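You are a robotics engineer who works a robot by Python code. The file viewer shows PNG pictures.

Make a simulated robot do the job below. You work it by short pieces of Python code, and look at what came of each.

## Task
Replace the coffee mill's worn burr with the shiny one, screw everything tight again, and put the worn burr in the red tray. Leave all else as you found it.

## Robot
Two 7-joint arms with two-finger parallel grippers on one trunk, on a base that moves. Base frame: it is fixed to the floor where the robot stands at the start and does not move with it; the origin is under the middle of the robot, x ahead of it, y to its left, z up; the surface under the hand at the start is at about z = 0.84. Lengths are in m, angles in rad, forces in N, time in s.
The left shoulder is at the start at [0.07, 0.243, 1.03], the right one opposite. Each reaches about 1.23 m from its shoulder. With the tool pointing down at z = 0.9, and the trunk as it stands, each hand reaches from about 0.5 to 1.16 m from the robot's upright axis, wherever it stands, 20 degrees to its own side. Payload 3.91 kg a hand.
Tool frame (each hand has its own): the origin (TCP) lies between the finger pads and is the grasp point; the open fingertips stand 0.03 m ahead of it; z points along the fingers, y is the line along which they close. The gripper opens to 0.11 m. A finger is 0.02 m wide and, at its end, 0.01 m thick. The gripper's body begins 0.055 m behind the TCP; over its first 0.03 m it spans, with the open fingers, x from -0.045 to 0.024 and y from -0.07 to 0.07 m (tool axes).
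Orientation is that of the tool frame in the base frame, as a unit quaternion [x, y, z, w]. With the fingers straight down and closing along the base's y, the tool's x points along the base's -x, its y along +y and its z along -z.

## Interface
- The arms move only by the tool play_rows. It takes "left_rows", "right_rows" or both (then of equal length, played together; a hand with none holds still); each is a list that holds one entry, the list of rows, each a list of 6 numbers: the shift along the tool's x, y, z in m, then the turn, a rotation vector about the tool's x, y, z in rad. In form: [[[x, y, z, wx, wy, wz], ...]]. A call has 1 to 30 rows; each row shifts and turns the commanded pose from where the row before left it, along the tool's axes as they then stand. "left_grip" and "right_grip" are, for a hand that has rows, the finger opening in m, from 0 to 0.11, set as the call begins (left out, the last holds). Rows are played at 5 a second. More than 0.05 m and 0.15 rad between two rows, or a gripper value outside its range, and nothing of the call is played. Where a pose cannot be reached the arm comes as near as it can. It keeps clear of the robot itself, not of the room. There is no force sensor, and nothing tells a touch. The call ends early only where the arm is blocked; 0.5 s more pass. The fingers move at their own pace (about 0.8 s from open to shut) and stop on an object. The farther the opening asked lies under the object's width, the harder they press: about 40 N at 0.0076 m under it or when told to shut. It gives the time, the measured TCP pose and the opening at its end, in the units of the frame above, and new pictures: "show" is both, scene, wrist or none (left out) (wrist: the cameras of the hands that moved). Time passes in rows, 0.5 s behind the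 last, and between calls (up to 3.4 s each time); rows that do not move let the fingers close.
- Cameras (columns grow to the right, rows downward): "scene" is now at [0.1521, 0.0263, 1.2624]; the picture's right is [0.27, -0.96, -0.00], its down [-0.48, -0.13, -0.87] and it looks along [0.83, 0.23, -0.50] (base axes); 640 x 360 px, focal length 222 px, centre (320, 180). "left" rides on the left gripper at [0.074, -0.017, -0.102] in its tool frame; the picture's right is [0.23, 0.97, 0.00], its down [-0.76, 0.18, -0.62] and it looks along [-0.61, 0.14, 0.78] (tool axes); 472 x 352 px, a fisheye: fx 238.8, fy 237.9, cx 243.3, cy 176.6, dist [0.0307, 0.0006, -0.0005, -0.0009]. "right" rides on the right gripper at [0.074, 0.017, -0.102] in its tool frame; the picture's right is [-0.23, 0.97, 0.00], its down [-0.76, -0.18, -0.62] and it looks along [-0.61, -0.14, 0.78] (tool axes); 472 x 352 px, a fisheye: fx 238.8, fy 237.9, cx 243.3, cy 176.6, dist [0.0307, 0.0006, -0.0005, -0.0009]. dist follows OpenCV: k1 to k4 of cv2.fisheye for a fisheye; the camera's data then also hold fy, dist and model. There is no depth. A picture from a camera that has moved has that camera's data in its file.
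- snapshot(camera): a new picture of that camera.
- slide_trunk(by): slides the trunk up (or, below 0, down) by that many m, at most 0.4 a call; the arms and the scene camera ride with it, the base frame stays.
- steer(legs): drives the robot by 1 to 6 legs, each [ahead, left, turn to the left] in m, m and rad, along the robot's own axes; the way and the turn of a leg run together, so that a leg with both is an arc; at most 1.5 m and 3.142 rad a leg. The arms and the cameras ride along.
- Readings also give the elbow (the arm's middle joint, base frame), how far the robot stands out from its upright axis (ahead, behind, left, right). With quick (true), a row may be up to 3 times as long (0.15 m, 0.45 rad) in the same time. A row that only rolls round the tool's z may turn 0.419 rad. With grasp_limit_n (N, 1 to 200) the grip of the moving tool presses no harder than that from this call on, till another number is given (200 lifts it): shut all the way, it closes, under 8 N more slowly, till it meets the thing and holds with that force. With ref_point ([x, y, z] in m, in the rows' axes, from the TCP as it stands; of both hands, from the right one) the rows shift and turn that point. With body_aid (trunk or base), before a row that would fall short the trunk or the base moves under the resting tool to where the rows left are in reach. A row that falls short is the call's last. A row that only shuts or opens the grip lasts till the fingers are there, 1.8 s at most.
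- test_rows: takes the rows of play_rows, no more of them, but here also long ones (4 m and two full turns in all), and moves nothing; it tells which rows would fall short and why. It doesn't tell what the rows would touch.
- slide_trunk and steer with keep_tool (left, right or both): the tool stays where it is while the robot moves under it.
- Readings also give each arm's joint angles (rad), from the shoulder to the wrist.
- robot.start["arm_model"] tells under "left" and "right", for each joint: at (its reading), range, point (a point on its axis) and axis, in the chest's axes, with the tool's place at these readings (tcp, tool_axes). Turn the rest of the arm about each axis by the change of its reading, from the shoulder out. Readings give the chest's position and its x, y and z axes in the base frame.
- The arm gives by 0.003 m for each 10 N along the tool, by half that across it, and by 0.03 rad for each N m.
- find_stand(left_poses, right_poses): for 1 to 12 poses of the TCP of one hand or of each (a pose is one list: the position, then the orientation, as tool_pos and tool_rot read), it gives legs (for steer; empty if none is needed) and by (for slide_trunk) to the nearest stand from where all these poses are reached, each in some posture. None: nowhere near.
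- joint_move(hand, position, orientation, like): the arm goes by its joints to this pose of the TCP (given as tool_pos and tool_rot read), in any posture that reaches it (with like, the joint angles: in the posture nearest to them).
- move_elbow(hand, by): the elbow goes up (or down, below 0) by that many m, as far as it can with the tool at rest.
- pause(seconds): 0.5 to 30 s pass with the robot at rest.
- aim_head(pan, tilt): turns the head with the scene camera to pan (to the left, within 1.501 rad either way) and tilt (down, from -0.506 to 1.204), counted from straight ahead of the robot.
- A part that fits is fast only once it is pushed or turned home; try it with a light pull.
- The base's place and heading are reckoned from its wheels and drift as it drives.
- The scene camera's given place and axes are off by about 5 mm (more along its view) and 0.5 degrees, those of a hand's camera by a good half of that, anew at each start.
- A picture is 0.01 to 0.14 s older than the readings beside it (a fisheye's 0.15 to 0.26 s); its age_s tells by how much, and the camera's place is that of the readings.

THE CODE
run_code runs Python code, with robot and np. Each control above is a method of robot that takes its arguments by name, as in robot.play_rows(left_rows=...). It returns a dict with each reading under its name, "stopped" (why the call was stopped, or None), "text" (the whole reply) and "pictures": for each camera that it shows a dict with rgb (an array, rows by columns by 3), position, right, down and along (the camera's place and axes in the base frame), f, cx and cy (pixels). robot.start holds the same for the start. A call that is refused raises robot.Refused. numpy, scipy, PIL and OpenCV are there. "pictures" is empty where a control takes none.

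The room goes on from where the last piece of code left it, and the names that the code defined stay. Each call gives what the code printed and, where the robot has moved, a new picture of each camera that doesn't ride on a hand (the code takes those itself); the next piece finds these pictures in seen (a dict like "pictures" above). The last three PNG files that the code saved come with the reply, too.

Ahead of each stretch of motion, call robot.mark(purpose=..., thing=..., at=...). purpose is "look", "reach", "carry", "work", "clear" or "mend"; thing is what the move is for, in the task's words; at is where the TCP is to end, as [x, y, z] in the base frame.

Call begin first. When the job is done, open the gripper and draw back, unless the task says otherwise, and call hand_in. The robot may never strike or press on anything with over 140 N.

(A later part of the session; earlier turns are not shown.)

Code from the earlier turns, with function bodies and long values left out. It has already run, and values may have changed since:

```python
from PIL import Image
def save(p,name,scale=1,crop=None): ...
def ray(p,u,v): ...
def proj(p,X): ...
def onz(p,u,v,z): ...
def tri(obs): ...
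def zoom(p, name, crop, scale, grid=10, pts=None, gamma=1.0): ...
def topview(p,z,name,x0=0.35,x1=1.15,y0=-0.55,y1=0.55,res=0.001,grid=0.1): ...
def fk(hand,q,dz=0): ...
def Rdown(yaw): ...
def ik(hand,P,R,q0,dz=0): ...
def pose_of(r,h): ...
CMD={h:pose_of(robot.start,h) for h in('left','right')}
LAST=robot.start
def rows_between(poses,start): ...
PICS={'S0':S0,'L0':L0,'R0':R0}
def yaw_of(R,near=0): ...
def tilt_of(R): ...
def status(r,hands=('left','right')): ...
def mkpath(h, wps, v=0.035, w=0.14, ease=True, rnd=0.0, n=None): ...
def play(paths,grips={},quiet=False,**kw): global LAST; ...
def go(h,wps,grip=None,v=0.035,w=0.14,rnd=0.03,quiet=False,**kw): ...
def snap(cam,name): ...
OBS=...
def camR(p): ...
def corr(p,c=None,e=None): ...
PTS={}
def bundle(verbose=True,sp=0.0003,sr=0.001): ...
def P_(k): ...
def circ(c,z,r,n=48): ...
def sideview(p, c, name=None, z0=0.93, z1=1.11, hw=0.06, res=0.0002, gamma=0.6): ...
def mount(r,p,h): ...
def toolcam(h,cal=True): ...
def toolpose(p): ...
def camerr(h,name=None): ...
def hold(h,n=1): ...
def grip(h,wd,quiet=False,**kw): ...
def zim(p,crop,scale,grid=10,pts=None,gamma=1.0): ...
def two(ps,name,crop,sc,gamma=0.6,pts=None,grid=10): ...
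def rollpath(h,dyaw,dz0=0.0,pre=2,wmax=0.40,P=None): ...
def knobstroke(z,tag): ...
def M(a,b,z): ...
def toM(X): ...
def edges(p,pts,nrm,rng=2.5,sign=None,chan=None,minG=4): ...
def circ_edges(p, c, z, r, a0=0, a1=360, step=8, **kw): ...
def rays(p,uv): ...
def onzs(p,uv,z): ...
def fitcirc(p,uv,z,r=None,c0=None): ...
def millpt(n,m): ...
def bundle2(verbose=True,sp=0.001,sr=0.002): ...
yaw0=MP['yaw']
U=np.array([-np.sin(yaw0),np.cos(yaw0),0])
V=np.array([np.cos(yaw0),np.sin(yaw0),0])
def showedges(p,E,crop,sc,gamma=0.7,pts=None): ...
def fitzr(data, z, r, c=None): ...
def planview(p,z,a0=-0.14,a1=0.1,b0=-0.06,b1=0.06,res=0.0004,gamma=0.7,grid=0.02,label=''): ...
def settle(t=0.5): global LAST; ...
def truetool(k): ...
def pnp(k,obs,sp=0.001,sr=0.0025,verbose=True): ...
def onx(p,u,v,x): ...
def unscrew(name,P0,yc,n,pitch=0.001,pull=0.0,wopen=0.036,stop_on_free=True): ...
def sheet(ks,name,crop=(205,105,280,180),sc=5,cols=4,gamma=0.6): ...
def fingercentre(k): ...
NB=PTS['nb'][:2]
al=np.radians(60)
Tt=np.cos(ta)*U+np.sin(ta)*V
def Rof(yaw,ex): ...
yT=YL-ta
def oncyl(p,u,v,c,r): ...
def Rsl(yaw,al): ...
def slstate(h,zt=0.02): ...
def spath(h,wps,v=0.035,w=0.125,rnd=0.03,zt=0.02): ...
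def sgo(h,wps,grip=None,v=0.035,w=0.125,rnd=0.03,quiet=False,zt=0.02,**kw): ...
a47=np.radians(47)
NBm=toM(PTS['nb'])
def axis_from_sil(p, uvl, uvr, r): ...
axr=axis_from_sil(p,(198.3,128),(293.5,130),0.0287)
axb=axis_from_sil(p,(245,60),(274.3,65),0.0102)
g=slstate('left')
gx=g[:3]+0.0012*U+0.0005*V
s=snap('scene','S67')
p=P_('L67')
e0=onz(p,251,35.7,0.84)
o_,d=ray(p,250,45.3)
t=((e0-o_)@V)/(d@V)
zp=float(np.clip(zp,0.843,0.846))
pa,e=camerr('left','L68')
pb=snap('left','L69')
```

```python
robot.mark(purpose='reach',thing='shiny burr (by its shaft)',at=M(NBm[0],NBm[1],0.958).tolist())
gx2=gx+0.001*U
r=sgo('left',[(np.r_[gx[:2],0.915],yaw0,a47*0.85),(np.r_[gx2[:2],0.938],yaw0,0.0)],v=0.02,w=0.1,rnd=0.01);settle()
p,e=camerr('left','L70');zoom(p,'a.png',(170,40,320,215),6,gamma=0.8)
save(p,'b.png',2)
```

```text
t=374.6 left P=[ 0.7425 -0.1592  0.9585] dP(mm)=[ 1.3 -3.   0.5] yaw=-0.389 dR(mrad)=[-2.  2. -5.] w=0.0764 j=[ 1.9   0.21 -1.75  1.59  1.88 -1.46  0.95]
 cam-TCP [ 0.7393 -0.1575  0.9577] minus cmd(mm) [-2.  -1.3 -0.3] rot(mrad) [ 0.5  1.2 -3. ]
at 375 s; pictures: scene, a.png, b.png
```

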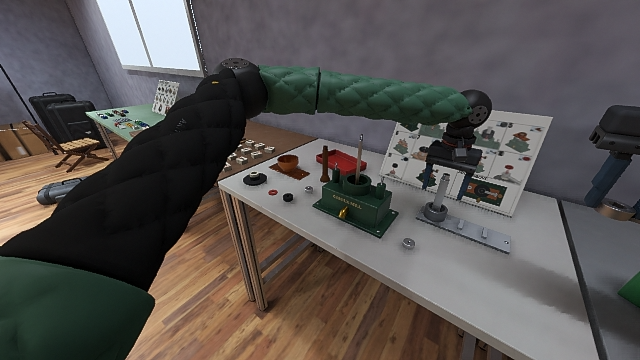

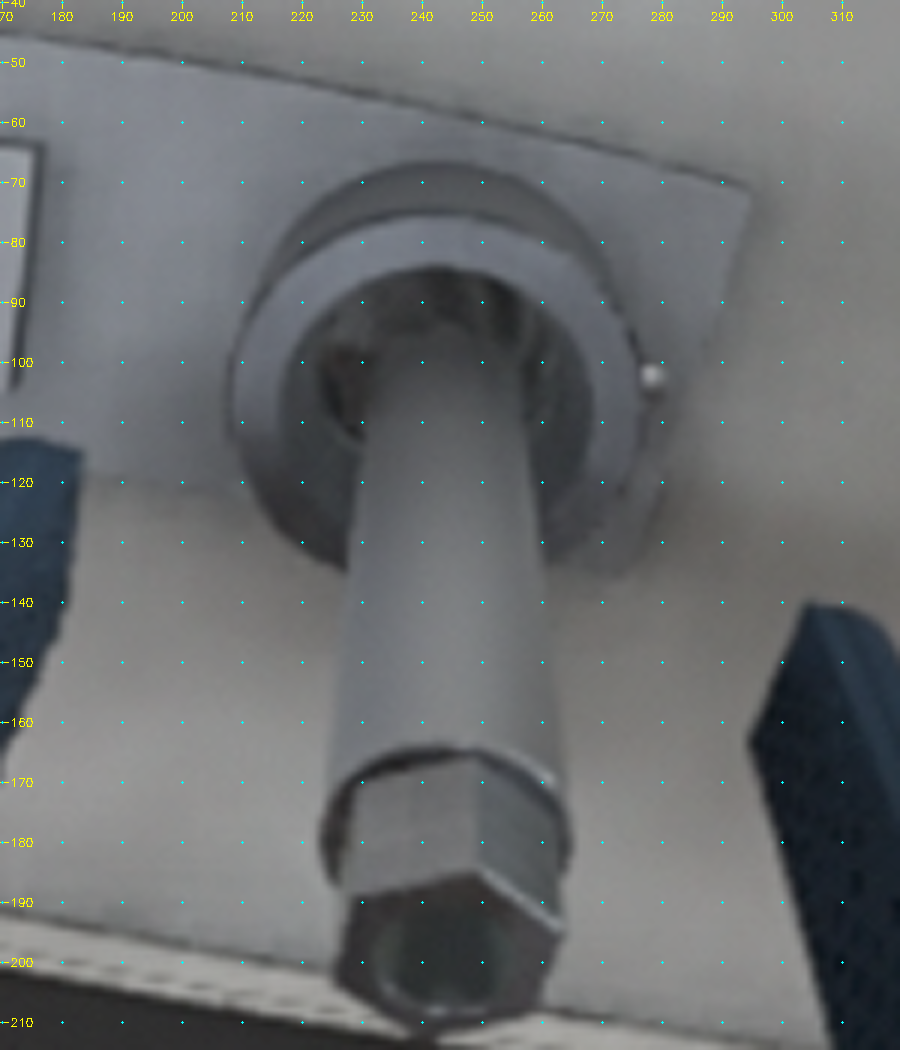

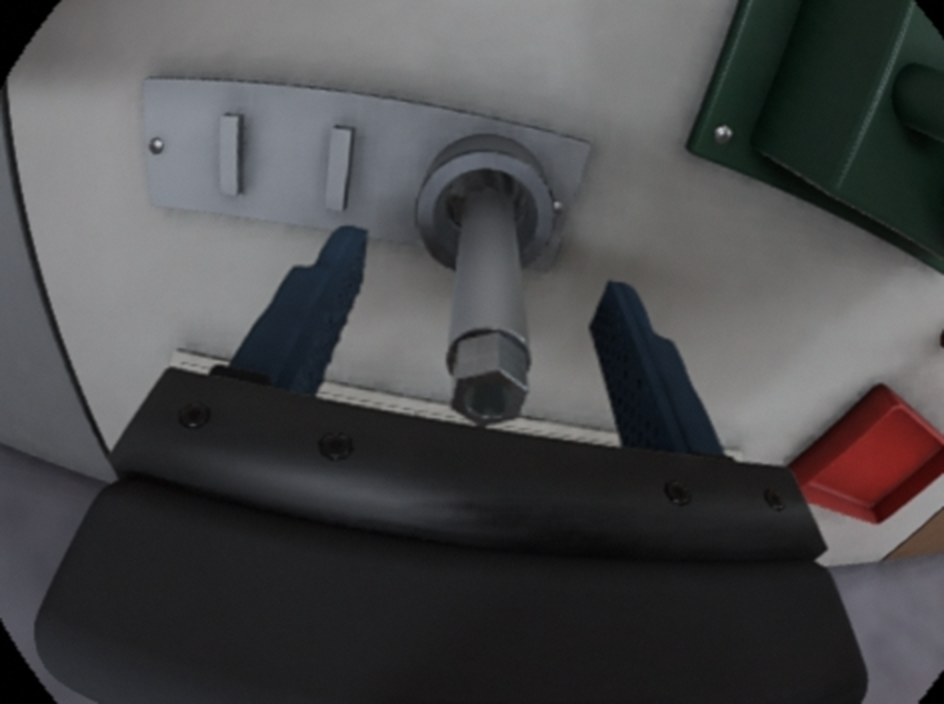

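```python
def tpic(k):
    t=dict(toolcam(PICS[k]['cam']));t['rgb']=PICS[k]['rgb'];return t
def hexfit(t,uvs,z):
    X=onzs(t,uvs,z)[:,:2];c=X.mean(0);d=X-c;ang=np.angle(np.mean(np.exp(6j*np.arctan2(d[:,1],d[:,0]))))/6
    return c*1e3,np.linalg.norm(d,axis=1).mean()*1e3,np.degrees(ang)
t=tpic('L70');hx=[(248.5,185.3),(263.3,195),(259.3,208.3),(240.5,213),(225.5,203.5),(229,189.3)]
for z in(-0.027,-0.025,-0.023):print(z,hexfit(t,hx,z))
E=circ_edges(t,np.array([0,0.]),0.082,0.0287,-100,100,step=5,rng=3)
E2=circ_edges(t,np.array([0,0.]),0.082,0.0207,-100,100,step=5,rng=3,sign=1)
for z in(0.080,0.082,0.084):print(z,fitcirc(t,E,z),fitcirc(t,E2,z))
print('shaft',axis_from_sil(t,(226.3,150),(261.5,150),0.0102),axis_from_sil(t,(230,110),(257.7,110),0.0102))
Image.fromarray(showedges(t,np.r_[E,E2],(195,55,290,145),9)).save('a.png')
```

```text
-0.027 (array([1.7169, 0.2101]), np.float64(8.805644365445593), np.float64(-1.5899826120155445))
-0.025 (array([-0.1498,  0.6615]), np.float64(9.036173868083338), np.float64(-1.5899826120155571))
-0.023 (array([-2.0165,  1.1128]), np.float64(9.266703370721087), np.float64(-1.5899826120155414))
0.08 (array([ 0.0005, -0.0011]), np.float64(0.028032703972288173), np.float64(0.5704050664177358)) (array([ 0.0003, -0.001 ]), np.float64(0.021441159004429642), np.float64(0.12282711294107476))
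0.082 (array([-0.0003, -0.0009]), np.float64(0.028336860780793865), np.float64(0.5768142012973043)) (array([-0.0005, -0.0008]), np.float64(0.02167504608560198), np.float64(0.12416957592958336))
0.084 (array([-0.0011, -0.0008]), np.float64(0.02864101972827394), np.float64(0.583224720831376)) (array([-0.0013, -0.0006]), np.float64(0.021908933580778615), np.float64(0.1255121308590288))
shaft [0.0011 0.0002] [ 0.0064 -0.0011]
at 375 s; pictures: a.png
```

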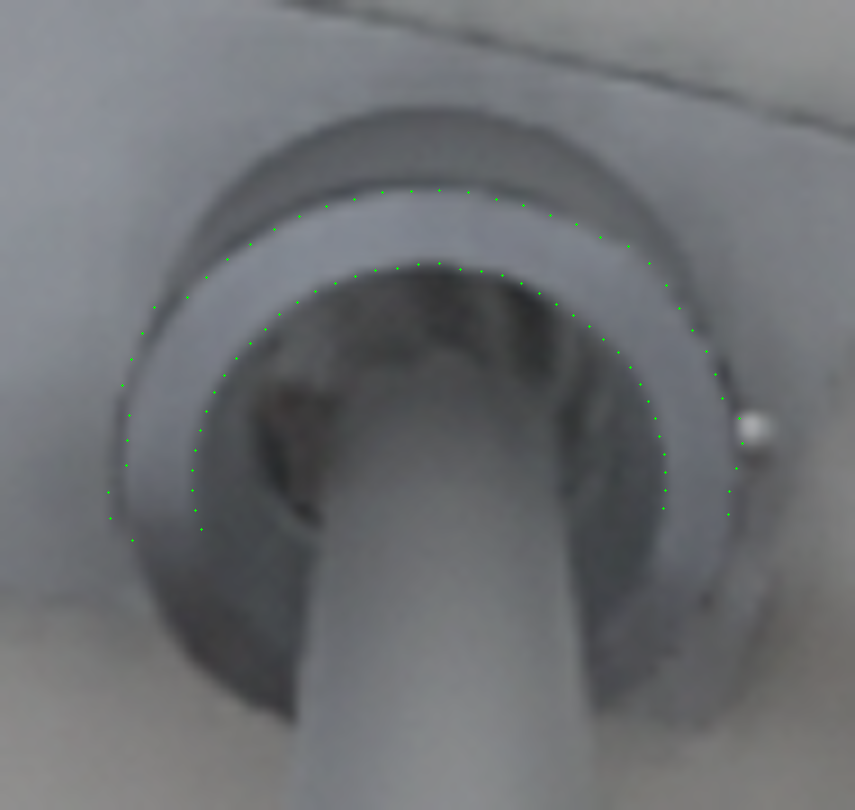

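```python
c=CMD['left'][0]+0.0008*U
r=play({'left':[(c,Rdown(yaw0),yaw0)]*2},{'left':0.03},quiet=True)
r=grip('left',0.0);settle();status(LAST,['left']);pa=snap('left','L71')
robot.mark(purpose='carry',thing='shiny burr with the outer ring: put it on the spindle',at=M(0,0,1.034).tolist())
r=go('left',[(c+[0,0,0.06],yaw0)],v=0.01);settle()
pb,e=camerr('left','L72');two([pa,pb],'a.png',(190,55,300,220),6,gamma=0.8)
s=snap('scene','S72');zoom(s,'b.png',(405,130,485,235),9,gamma=0.9)
```

```text
t=376.9 left P=[ 0.7417 -0.1569  0.9578] dP(mm)=[ 0.2 -1.4 -0.2] yaw=-0.387 dR(mrad)=[ 4. -3. -3.] w=0.0204 j=[ 1.9   0.21 -1.75  1.59  1.88 -1.46  0.95]
t=377.4 left P=[ 0.7415 -0.1571  0.9579] dP(mm)=[-0.  -1.6 -0.1] yaw=-0.387 dR(mrad)=[ 6. -3. -3.] w=0.0204 j=[ 1.9   0.21 -1.75  1.59  1.88 -1.46  0.95]
t=379.4 left P=[ 0.7426 -0.1575  1.0173] dP(mm)=[ 1.1 -2.  -0.7] yaw=-0.387 dR(mrad)=[ 6. -3. -3.] w=0.0204 j=[ 1.96  0.21 -1.72  1.56  1.94 -1.52  0.92]
 cam-TCP [ 0.7416 -0.1584  1.0176] minus cmd(mm) [ 0.  -3.  -0.4] rot(mrad) [ 3.7 -2.5 -2.1]
at 380 s; pictures: scene, a.png, b.png
```

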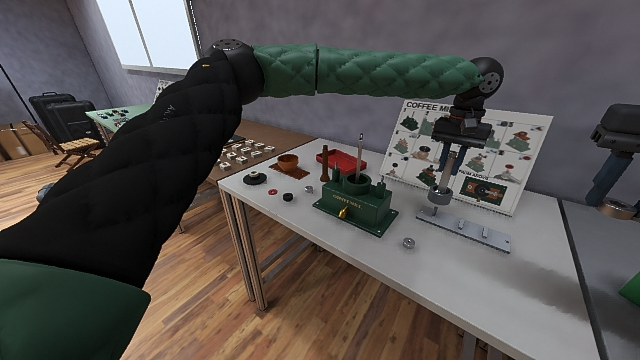

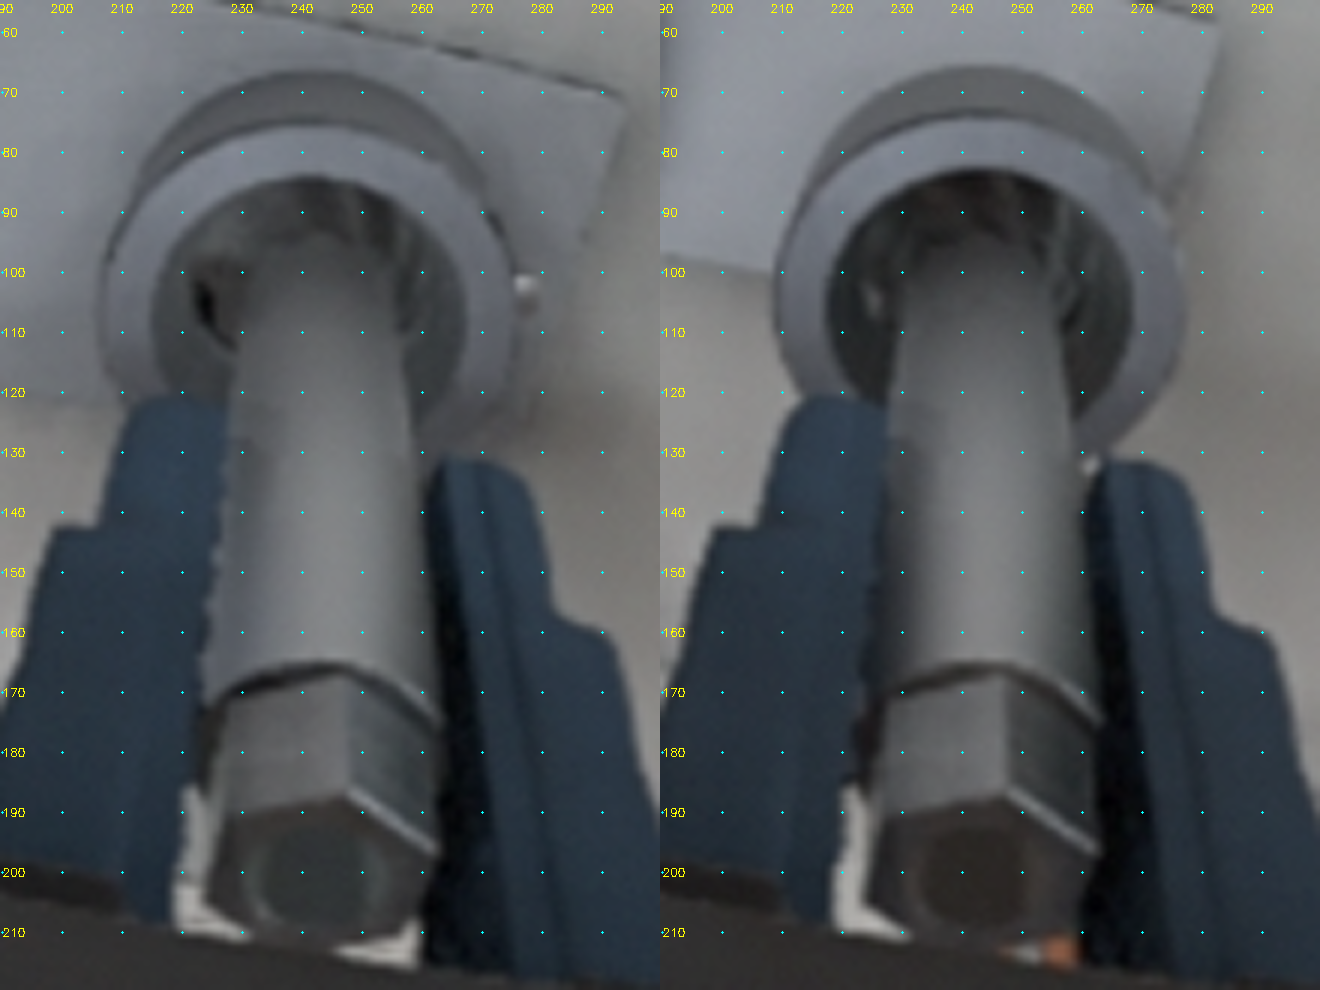

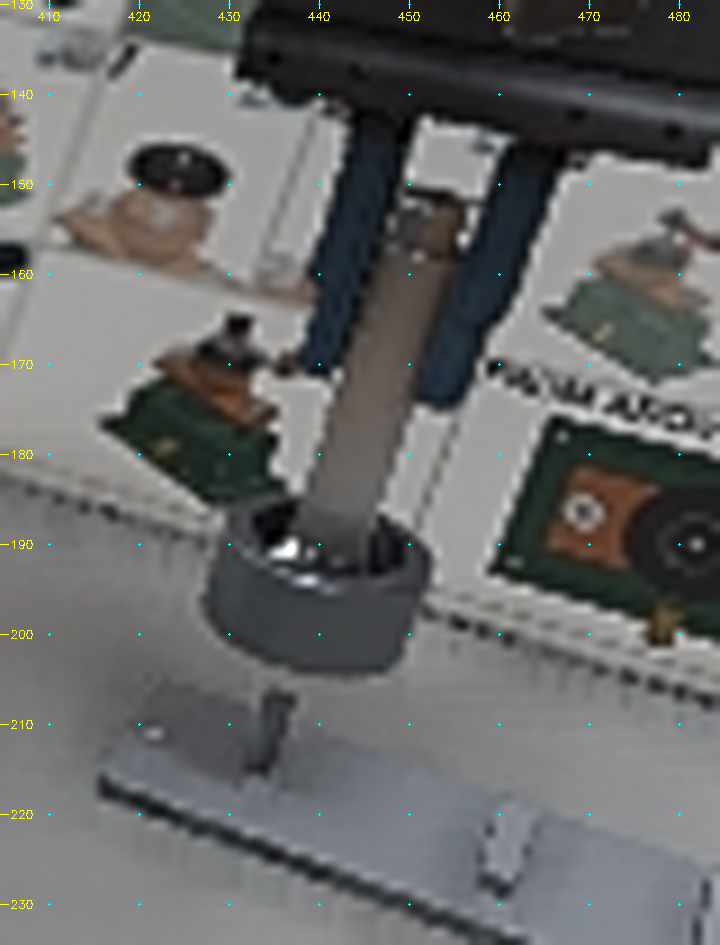

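```python
o=np.array([0.0,-0.0022,-0.0003]);c=CMD['left'][0]
r=go('left',[(np.r_[c[:2],1.22],yaw0),(M(0,0,1.22)-o,yaw0),(M(0,0,1.20)-o,yaw0)],v=0.028,rnd=0.09);settle()
p,e=camerr('left','L73');zoom(p,'a.png',(170,0,320,130),9,gamma=0.7)
s=snap('scene','S73');zoom(s,'b.png',(335,75,395,150),12,gamma=0.8)
```

```text
t=383.8 left P=[0.7136 0.0672 1.2001] dP(mm)=[ 0.4 -3.1 -0.2] yaw=-0.387 dR(mrad)=[ 6. -1. -3.] w=0.0204 j=[ 2.13  0.56 -1.61  1.68  2.06 -1.77  0.77]
 cam-TCP [0.7128 0.0674 1.1988] minus cmd(mm) [-0.4 -2.9 -1.5] rot(mrad) [ 2.5 -0.4 -3.6]
at 384 s; pictures: scene, a.png, b.png
```

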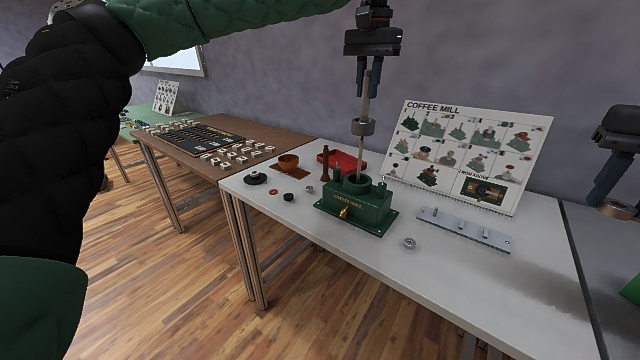

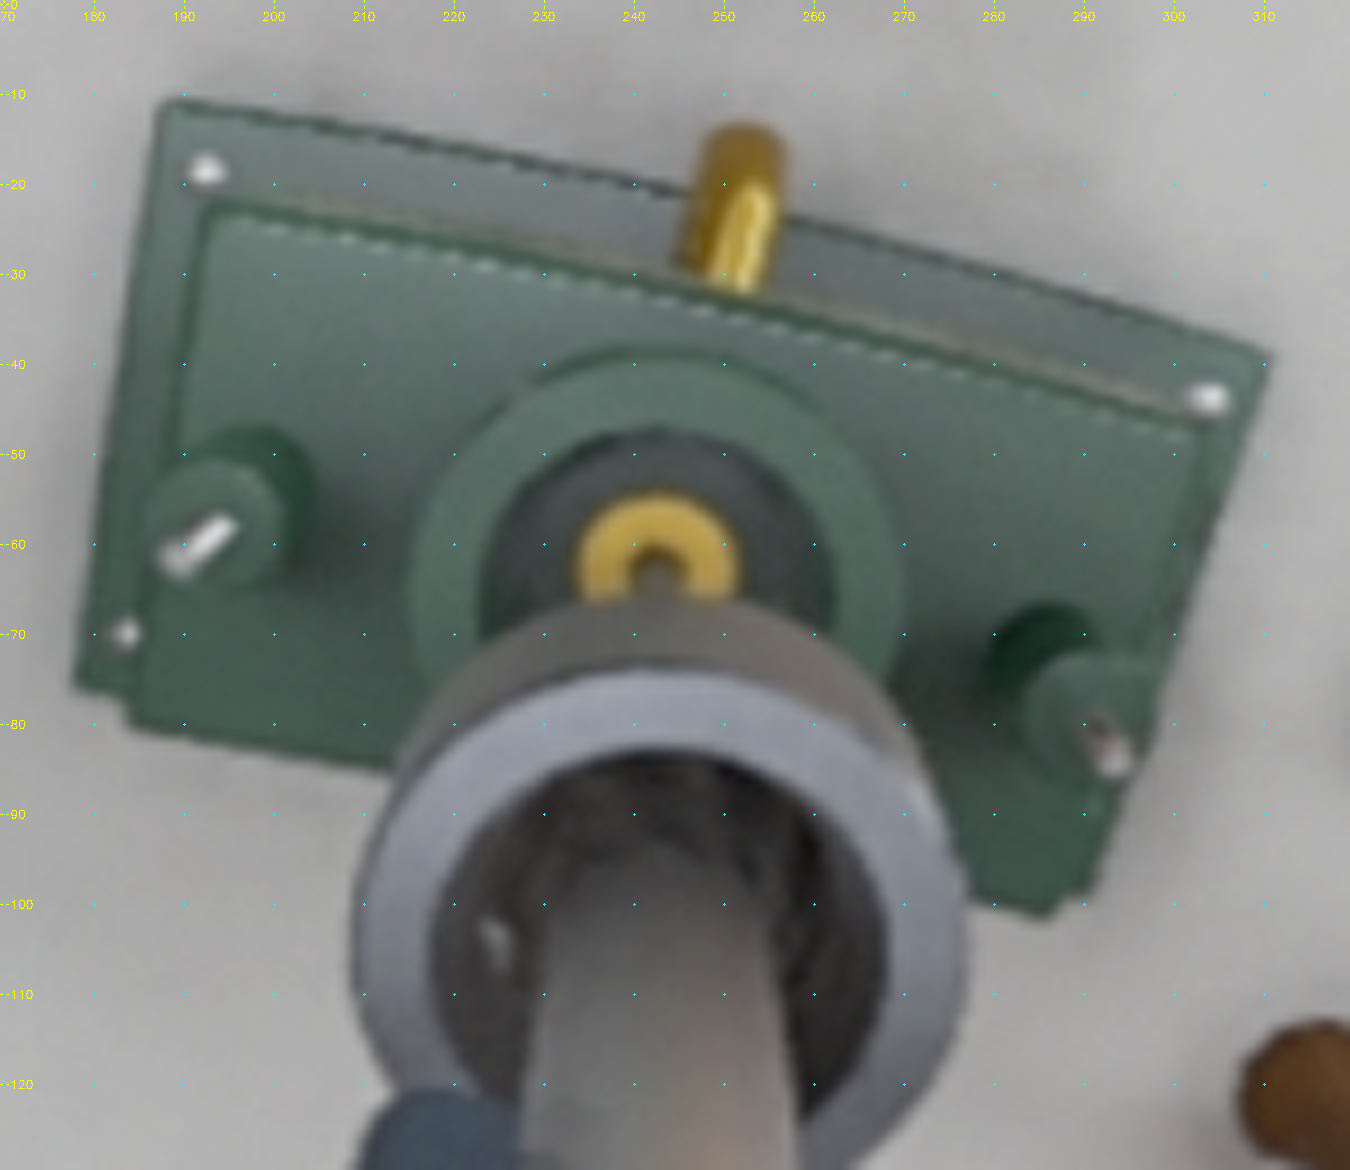

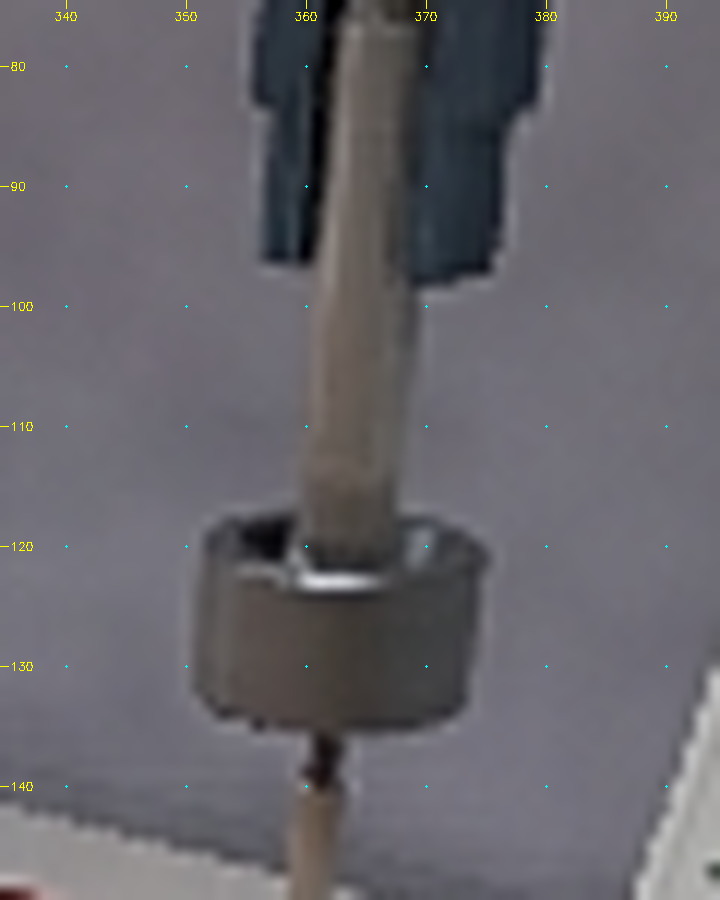

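```python
for k in('L48','L54'):
    p=P_(k);uv={'L48':((157.3,96.5),(321.7,130)),'L54':((126.5,67.3),(255.3,88.3))}[k]
    print(k,[(z,np.round(toM(onz(p,*uv[0],z))[:2]*1e3,1),np.round(toM(onz(p,*uv[1],z))[:2]*1e3,1)) for z in(0.979,0.981)])
PTS['studL']=M(0.0723,0,0.980);PTS['studR']=M(-0.0723,0,0.980);PTS['brass']=M(0,0,0.920)
pnp('L73',{'sFR':(192.4,18.5),'sFL':(304,43.7),'sBR':(183.5,70),'studR':(189.2,61.7),'studL':(293.3,84),'brass':(242.7,63.2)})
p=P_('L73');P,R=truetool('L73');t=tpic('L73')
E=circ_edges(t,np.array([0,0.]),0.082,0.0213,-100,100,step=5,rng=3,sign=1)
for z in(0.081,0.083,0.085):
    c_,r_,sd=fitcirc(t,E,z);print(z,c_*1e3,r_,sd,'ring bottom in mill',toM(P+R@np.r_[c_,0.1125])*1e3)
hx=[(247.5,186.7),(262.5,196.8),(258.3,210.3),(239.3,214.8),(224,205),(227.7,191)]
print(hexfit(t,hx,-0.025))
print('burr top in mill',toM(P+R@[-0.001,0.0003,-0.025])*1e3)
```

```text
L48 [(0.979, array([-73.5,   1.1]), array([72.8,  0. ])), (0.981, array([-72.9,   0.3]), array([71.8, -0.8]))]
L54 [(0.979, array([-72.4,   0.1]), array([72.3, -0.1])), (0.981, array([-71.5,  -0.5]), array([72. , -0.7]))]
L73 res [0.3 0.8 0.4 0.5 0.4 0.4] err [ 0.9 -0.4  0.2 -1.   0.9  0.6]
  tool [0.7129 0.0685 1.1985] mill [   0.2   -0.4 1198.5] minus cmd [-0.3 -1.8 -1.8] zaxis(a,b) [3.8 0.2] yaw -0.3875
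0.081 [ 1.6221 -0.8407] 0.020940852019783004 0.1091252561353257 ring bottom in mill [  -0.1644   -1.9879 1085.9989]
0.083 [ 0.8478 -0.6651] 0.021168021984367354 0.11030903076658556 ring bottom in mill [   0.0085   -1.2129 1085.9997]
0.085 [ 0.0734 -0.4896] 0.021395192385562315 0.11149280976542733 ring bottom in mill [   0.1813   -0.4378 1086.0005]
(array([-1.3338,  0.4117]), np.float64(9.252807100662018), np.float64(-1.120623841223364))
burr top in mill [   0.4444    0.6176 1223.5026]
at 384 s; pictures: none, as the robot has not moved
```

```python
c=CMD['left'][0]+0.0005*V
r=go('left',[(np.r_[c[:2],1.16],yaw0)],v=0.005);settle()
pa,e=camerr('left','L74')
if pose_of(LAST,'left')[0][2]-1.16<0.003:
    r=go('left',[(np.r_[c[:2],1.068],yaw0)],v=0.012);settle()
pb,e=camerr('left','L75');two([pa,pb],'a.png',(190,35,300,220),6,gamma=0.8)
s=snap('scene','S75');zoom(s,'b.png',(335,120,395,205),11,gamma=0.7)
```

```text
t=386.5 left P=[0.7148 0.0675 1.1598] dP(mm)=[ 1.1 -2.6 -0.2] yaw=-0.389 dR(mrad)=[10. -2. -5.] w=0.0204 j=[ 2.09  0.58 -1.63  1.73  2.03 -1.72  0.78]
 cam-TCP [0.7138 0.068  1.1599] minus cmd(mm) [ 0.1 -2.1 -0.1] rot(mrad) [ 7.8 -1.2 -3.7]
t=389.5 left P=[0.7156 0.0689 1.0671] dP(mm)=[ 1.9 -1.2 -0.9] yaw=-0.387 dR(mrad)=[ 0.  0. -3.] w=0.0204 j=[ 2.    0.61 -1.68  1.82  1.94 -1.62  0.82]
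 cam-TCP [0.7146 0.0697 1.0652] minus cmd(mm) [ 1.  -0.4 -2.8] rot(mrad) [-2.2 -1.3 -2.5]
at 390 s; pictures: scene, a.png, b.png
```

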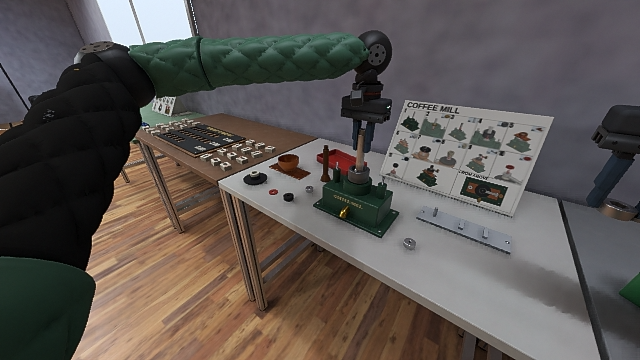

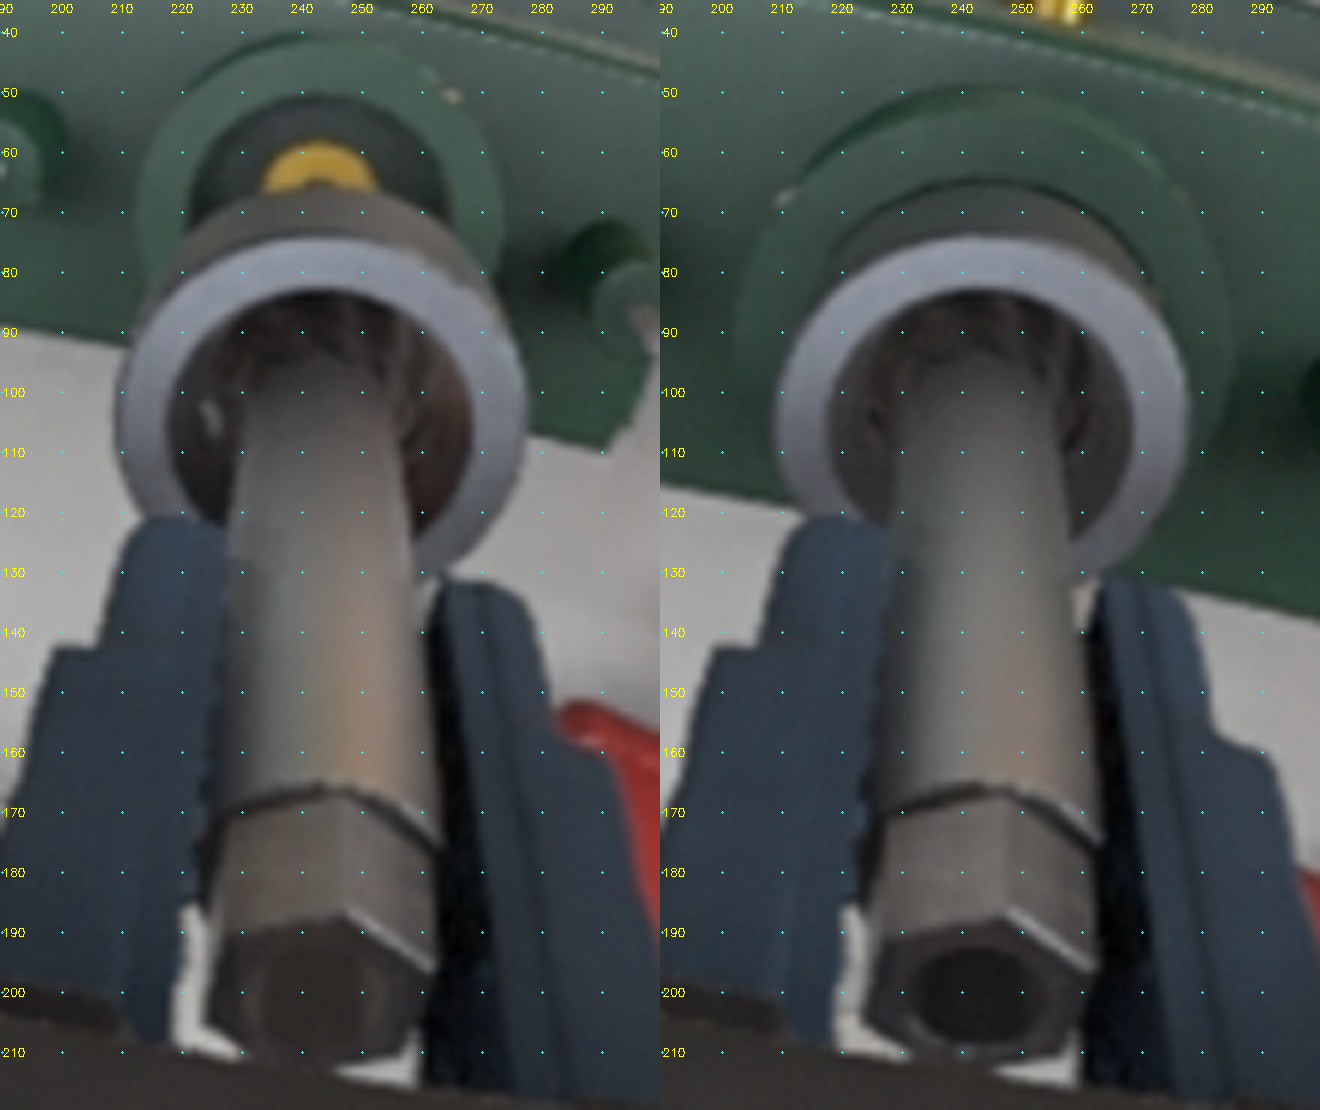

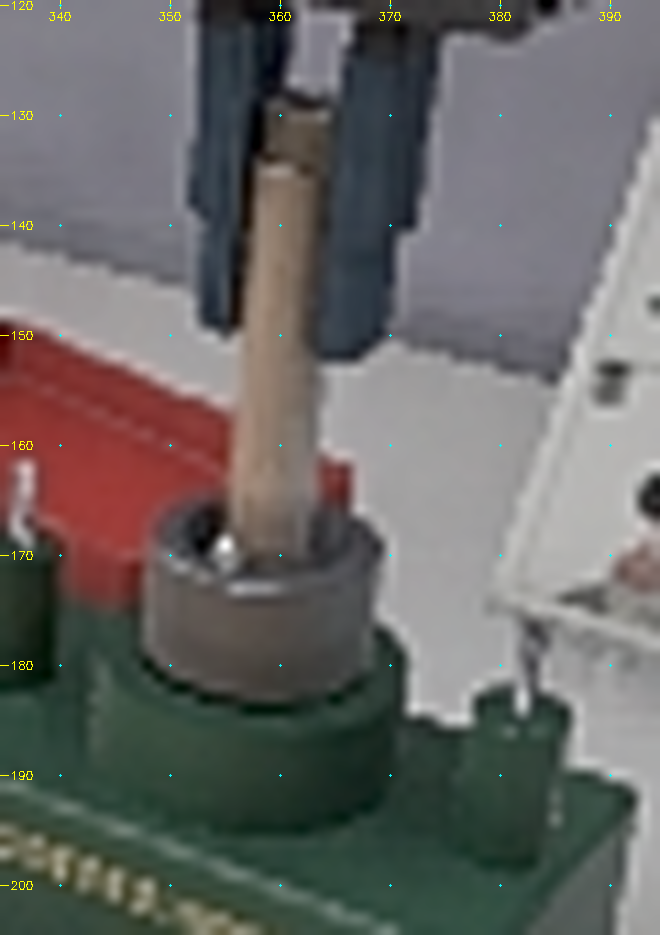

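```python
r=go('left',[(np.r_[c[:2],1.048],yaw0)],v=0.005);settle()
pa,e=camerr('left','L76')
r=go('left',[(np.r_[c[:2],1.0315],yaw0)],v=0.005);settle()
pb,e=camerr('left','L77');two([pa,pb],'a.png',(190,45,300,220),6,gamma=0.8)
s=snap('scene','S77');two([PICS['S51'],s],'b.png',(335,120,395,205),11,gamma=0.7)
```

```text
t=391.4 left P=[0.7147 0.0669 1.0484] dP(mm)=[ 1.  -3.2  0.4] yaw=-0.384 dR(mrad)=[ 2. -2. -0.] w=0.0204 j=[ 2.    0.61 -1.69  1.84  1.92 -1.6   0.82]
 cam-TCP [0.7145 0.0687 1.0468] minus cmd(mm) [ 0.8 -1.4 -1.2] rot(mrad) [-1.6 -2.7 -1.7]
t=393.3 left P=[0.7143 0.0693 1.0334] dP(mm)=[ 0.6 -0.8  1.9] yaw=-0.387 dR(mrad)=[ 0.  0. -3.] w=0.0204 j=[ 1.98  0.62 -1.71  1.85  1.91 -1.58  0.82]
 cam-TCP [0.7151 0.0677 1.0326] minus cmd(mm) [ 1.4 -2.4  1.1] rot(mrad) [-1.5 -1.7 -1.5]
at 394 s; pictures: scene, a.png, b.png
```

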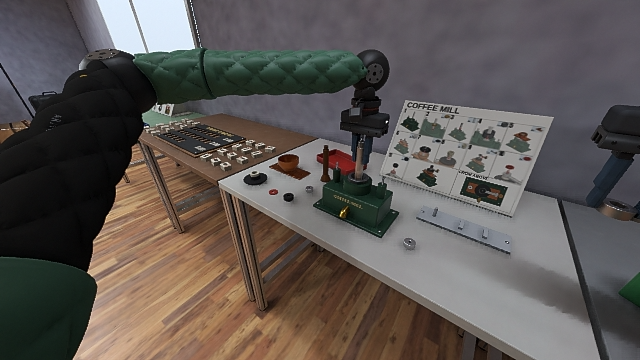

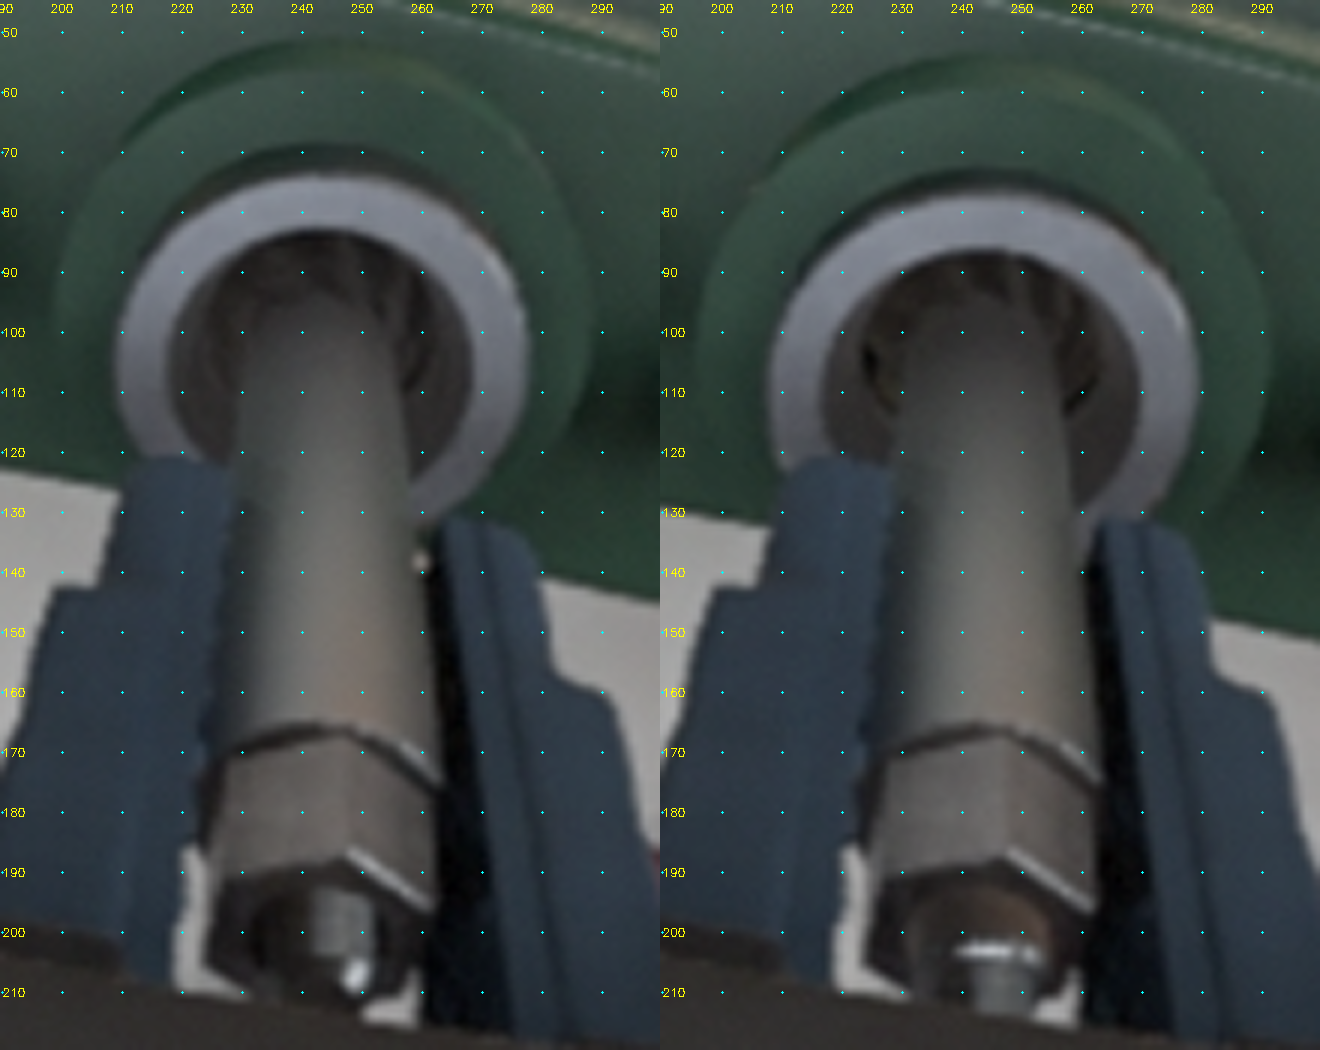

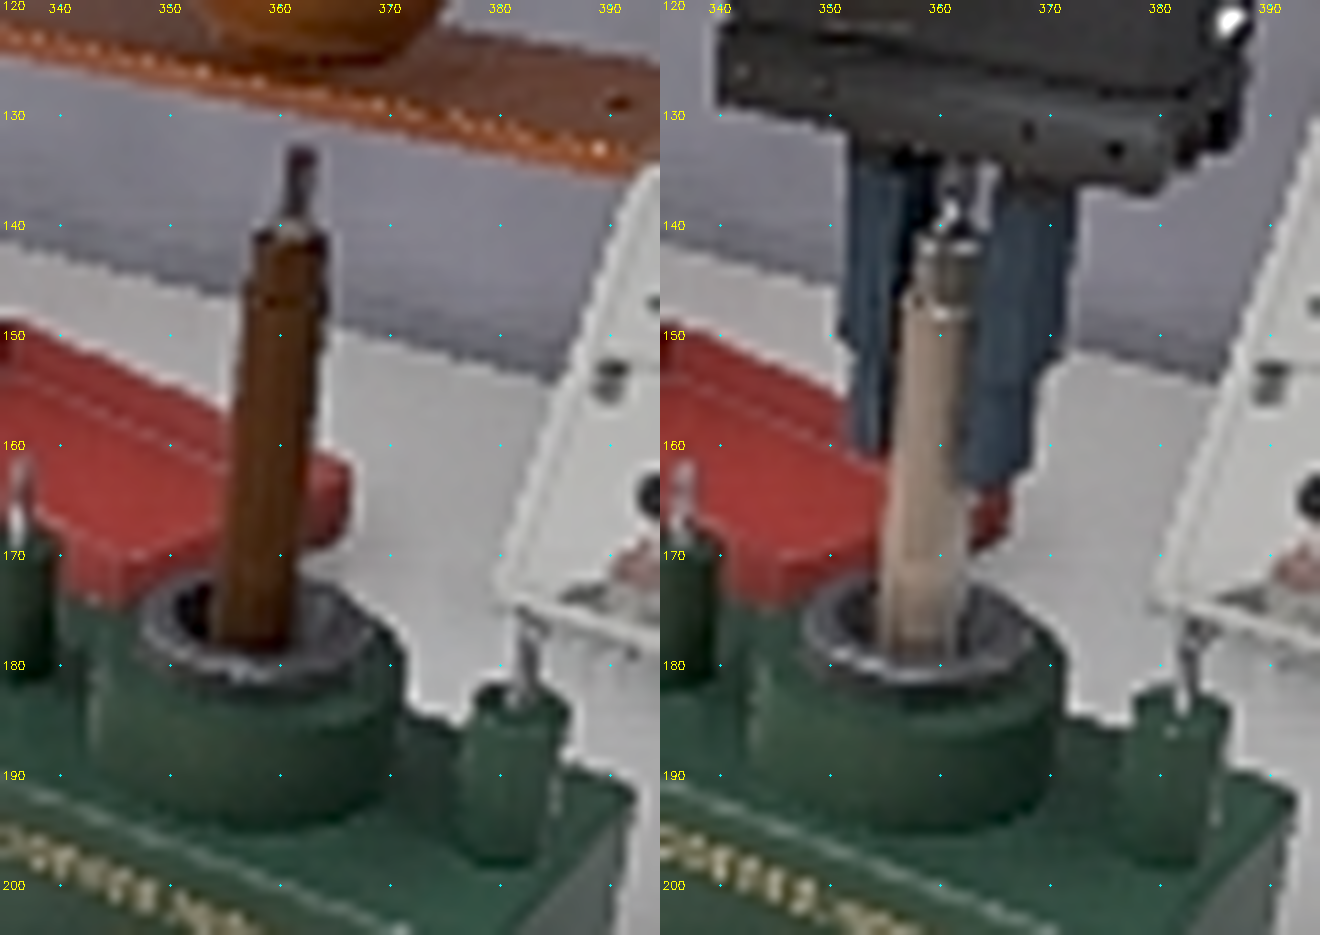

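```python
robot.mark(purpose='clear',thing='shiny burr',at=M(0,0,1.085).tolist())
r=grip('left',0.052,quiet=True)
r=go('left',[(np.r_[c[:2],1.083],yaw0)],v=0.025);settle()
pa,e=camerr('left','L78');two([PICS['L48'],PICS['L29'],pa],'a.png',(205,75,285,200),6,gamma=0.7)
OB=M(0.1862,0.0985,0.918);o=np.array([0.0005,-0.0018,0.0])
robot.mark(purpose='reach',thing='worn burr (by its shaft)',at=(OB-0.02*Rsl(yaw0,al)[:,2]).tolist())
r=sgo('left',[(np.r_[c[:2],1.115],yaw0,0.0),(M(0.12,0.04,1.115)-o,yaw0,al*0.35),(np.r_[OB[:2],1.03]-o,yaw0,al*0.85),(OB-o,yaw0,al)],v=0.03,w=0.11,rnd=0.04);settle()
pb,e=camerr('left','L79');zoom(pb,'b.png',(150,0,350,210),4,gamma=0.7)
```

```text
t=395.6 left P=[0.7139 0.0679 1.0817] dP(mm)=[ 0.2 -2.2 -1.3] yaw=-0.387 dR(mrad)=[ 0.  0. -3.] w=0.0518 j=[ 2.03  0.61 -1.68  1.81  1.96 -1.63  0.81]
 cam-TCP [0.7138 0.0687 1.0807] minus cmd(mm) [ 0.1 -1.4 -2.3] rot(mrad) [-1.9 -0.8 -1.3]
t=399.7 left P=[0.8592 0.2111 0.9274] dP(mm)=[ 1.5 -1.  -0.6] yaw=-0.384 dR(mrad)=[ 0.  2. -2.] w=0.0518 j=[ 1.66  0.98 -1.68  1.99  0.77 -0.74  1.01]
 cam-TCP [0.8593 0.2113 0.9261] minus cmd(mm) [ 1.6 -0.9 -1.9] rot(mrad) [-2.4  3.3 -4.6]
at 400 s; pictures: scene, a.png, b.png
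```

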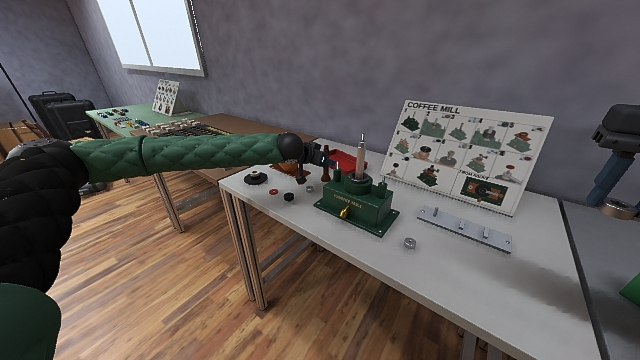

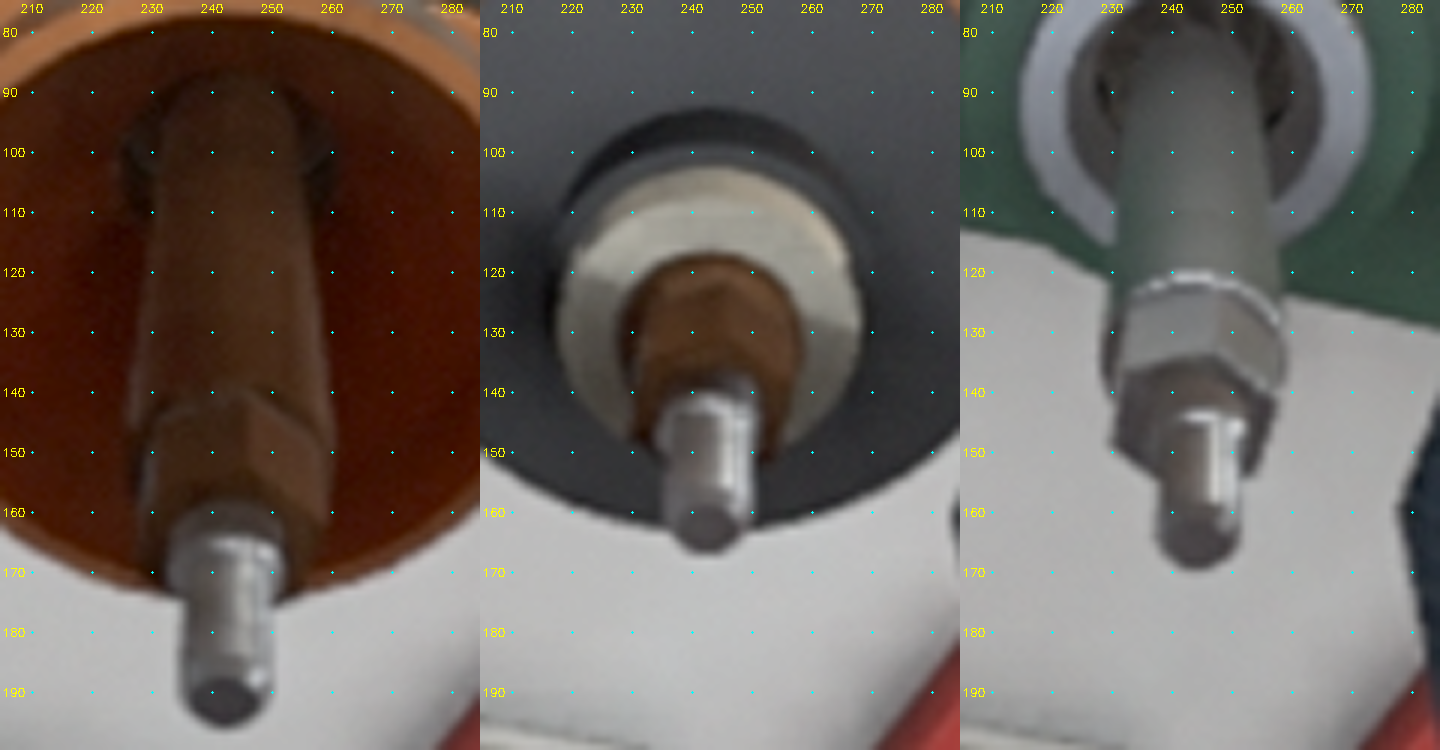

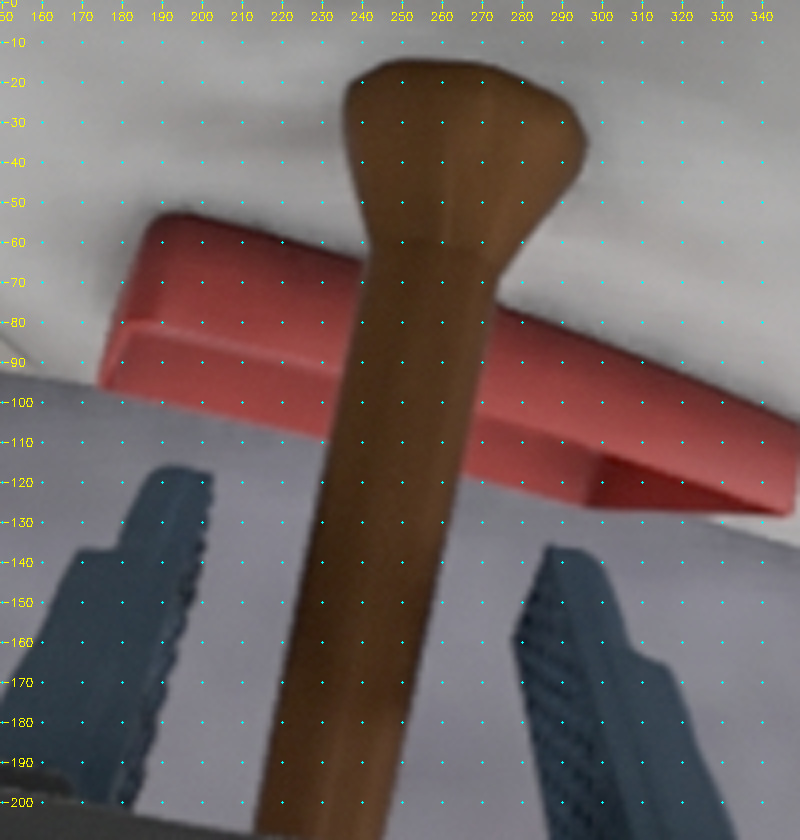

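```python
r=grip('left',0.0);settle();pa=snap('left','L80')
b32=-np.radians(32);GT=M(0.213,0.245,0.8595)-0.009*Tt
robot.mark(purpose='carry',thing='worn burr: lay it in the red tray',at=(GT-0.02*Rsl(yT,b32)[:,2]).tolist())
g=slstate('left')
r=sgo('left',[(np.r_[g[:2],0.96],yaw0,al),(M(0.21,0.16,1.02)-o,-1.5,0.15),(np.r_[GT[:2],0.97]-o,yT,b32),(np.r_[GT[:2],0.885]-o,yT,b32)],v=0.028,w=0.115,rnd=0.03);settle()
pb,e=camerr('left','L81');save(pb,'a.png',2.5)
s=snap('scene','S81');zoom(s,'b.png',(280,80,420,200),8,gamma=0.7)
```

```text
t=400.9 left P=[0.8591 0.2113 0.927 ] dP(mm)=[ 1.4 -0.8 -1. ] yaw=-0.394 dR(mrad)=[ 3. -1. -4.] w=0.0205 j=[ 1.66  0.98 -1.68  1.99  0.76 -0.75  1.01]
t=407.0 left P=[1.01   0.1565 0.9029] dP(mm)=[ 1.8 -3.2  0.9] yaw=-2.195 dR(mrad)=[-4.  1. -1.] w=0.0205 j=[ 1.87  0.36 -2.01  1.25  1.39 -1.47 -1.31]
 cam-TCP [1.0103 0.1569 0.9017] minus cmd(mm) [ 2.1 -2.8 -0.2] rot(mrad) [-3.7  0.6  1.6]
at 407 s; pictures: scene, a.png, b.png
```

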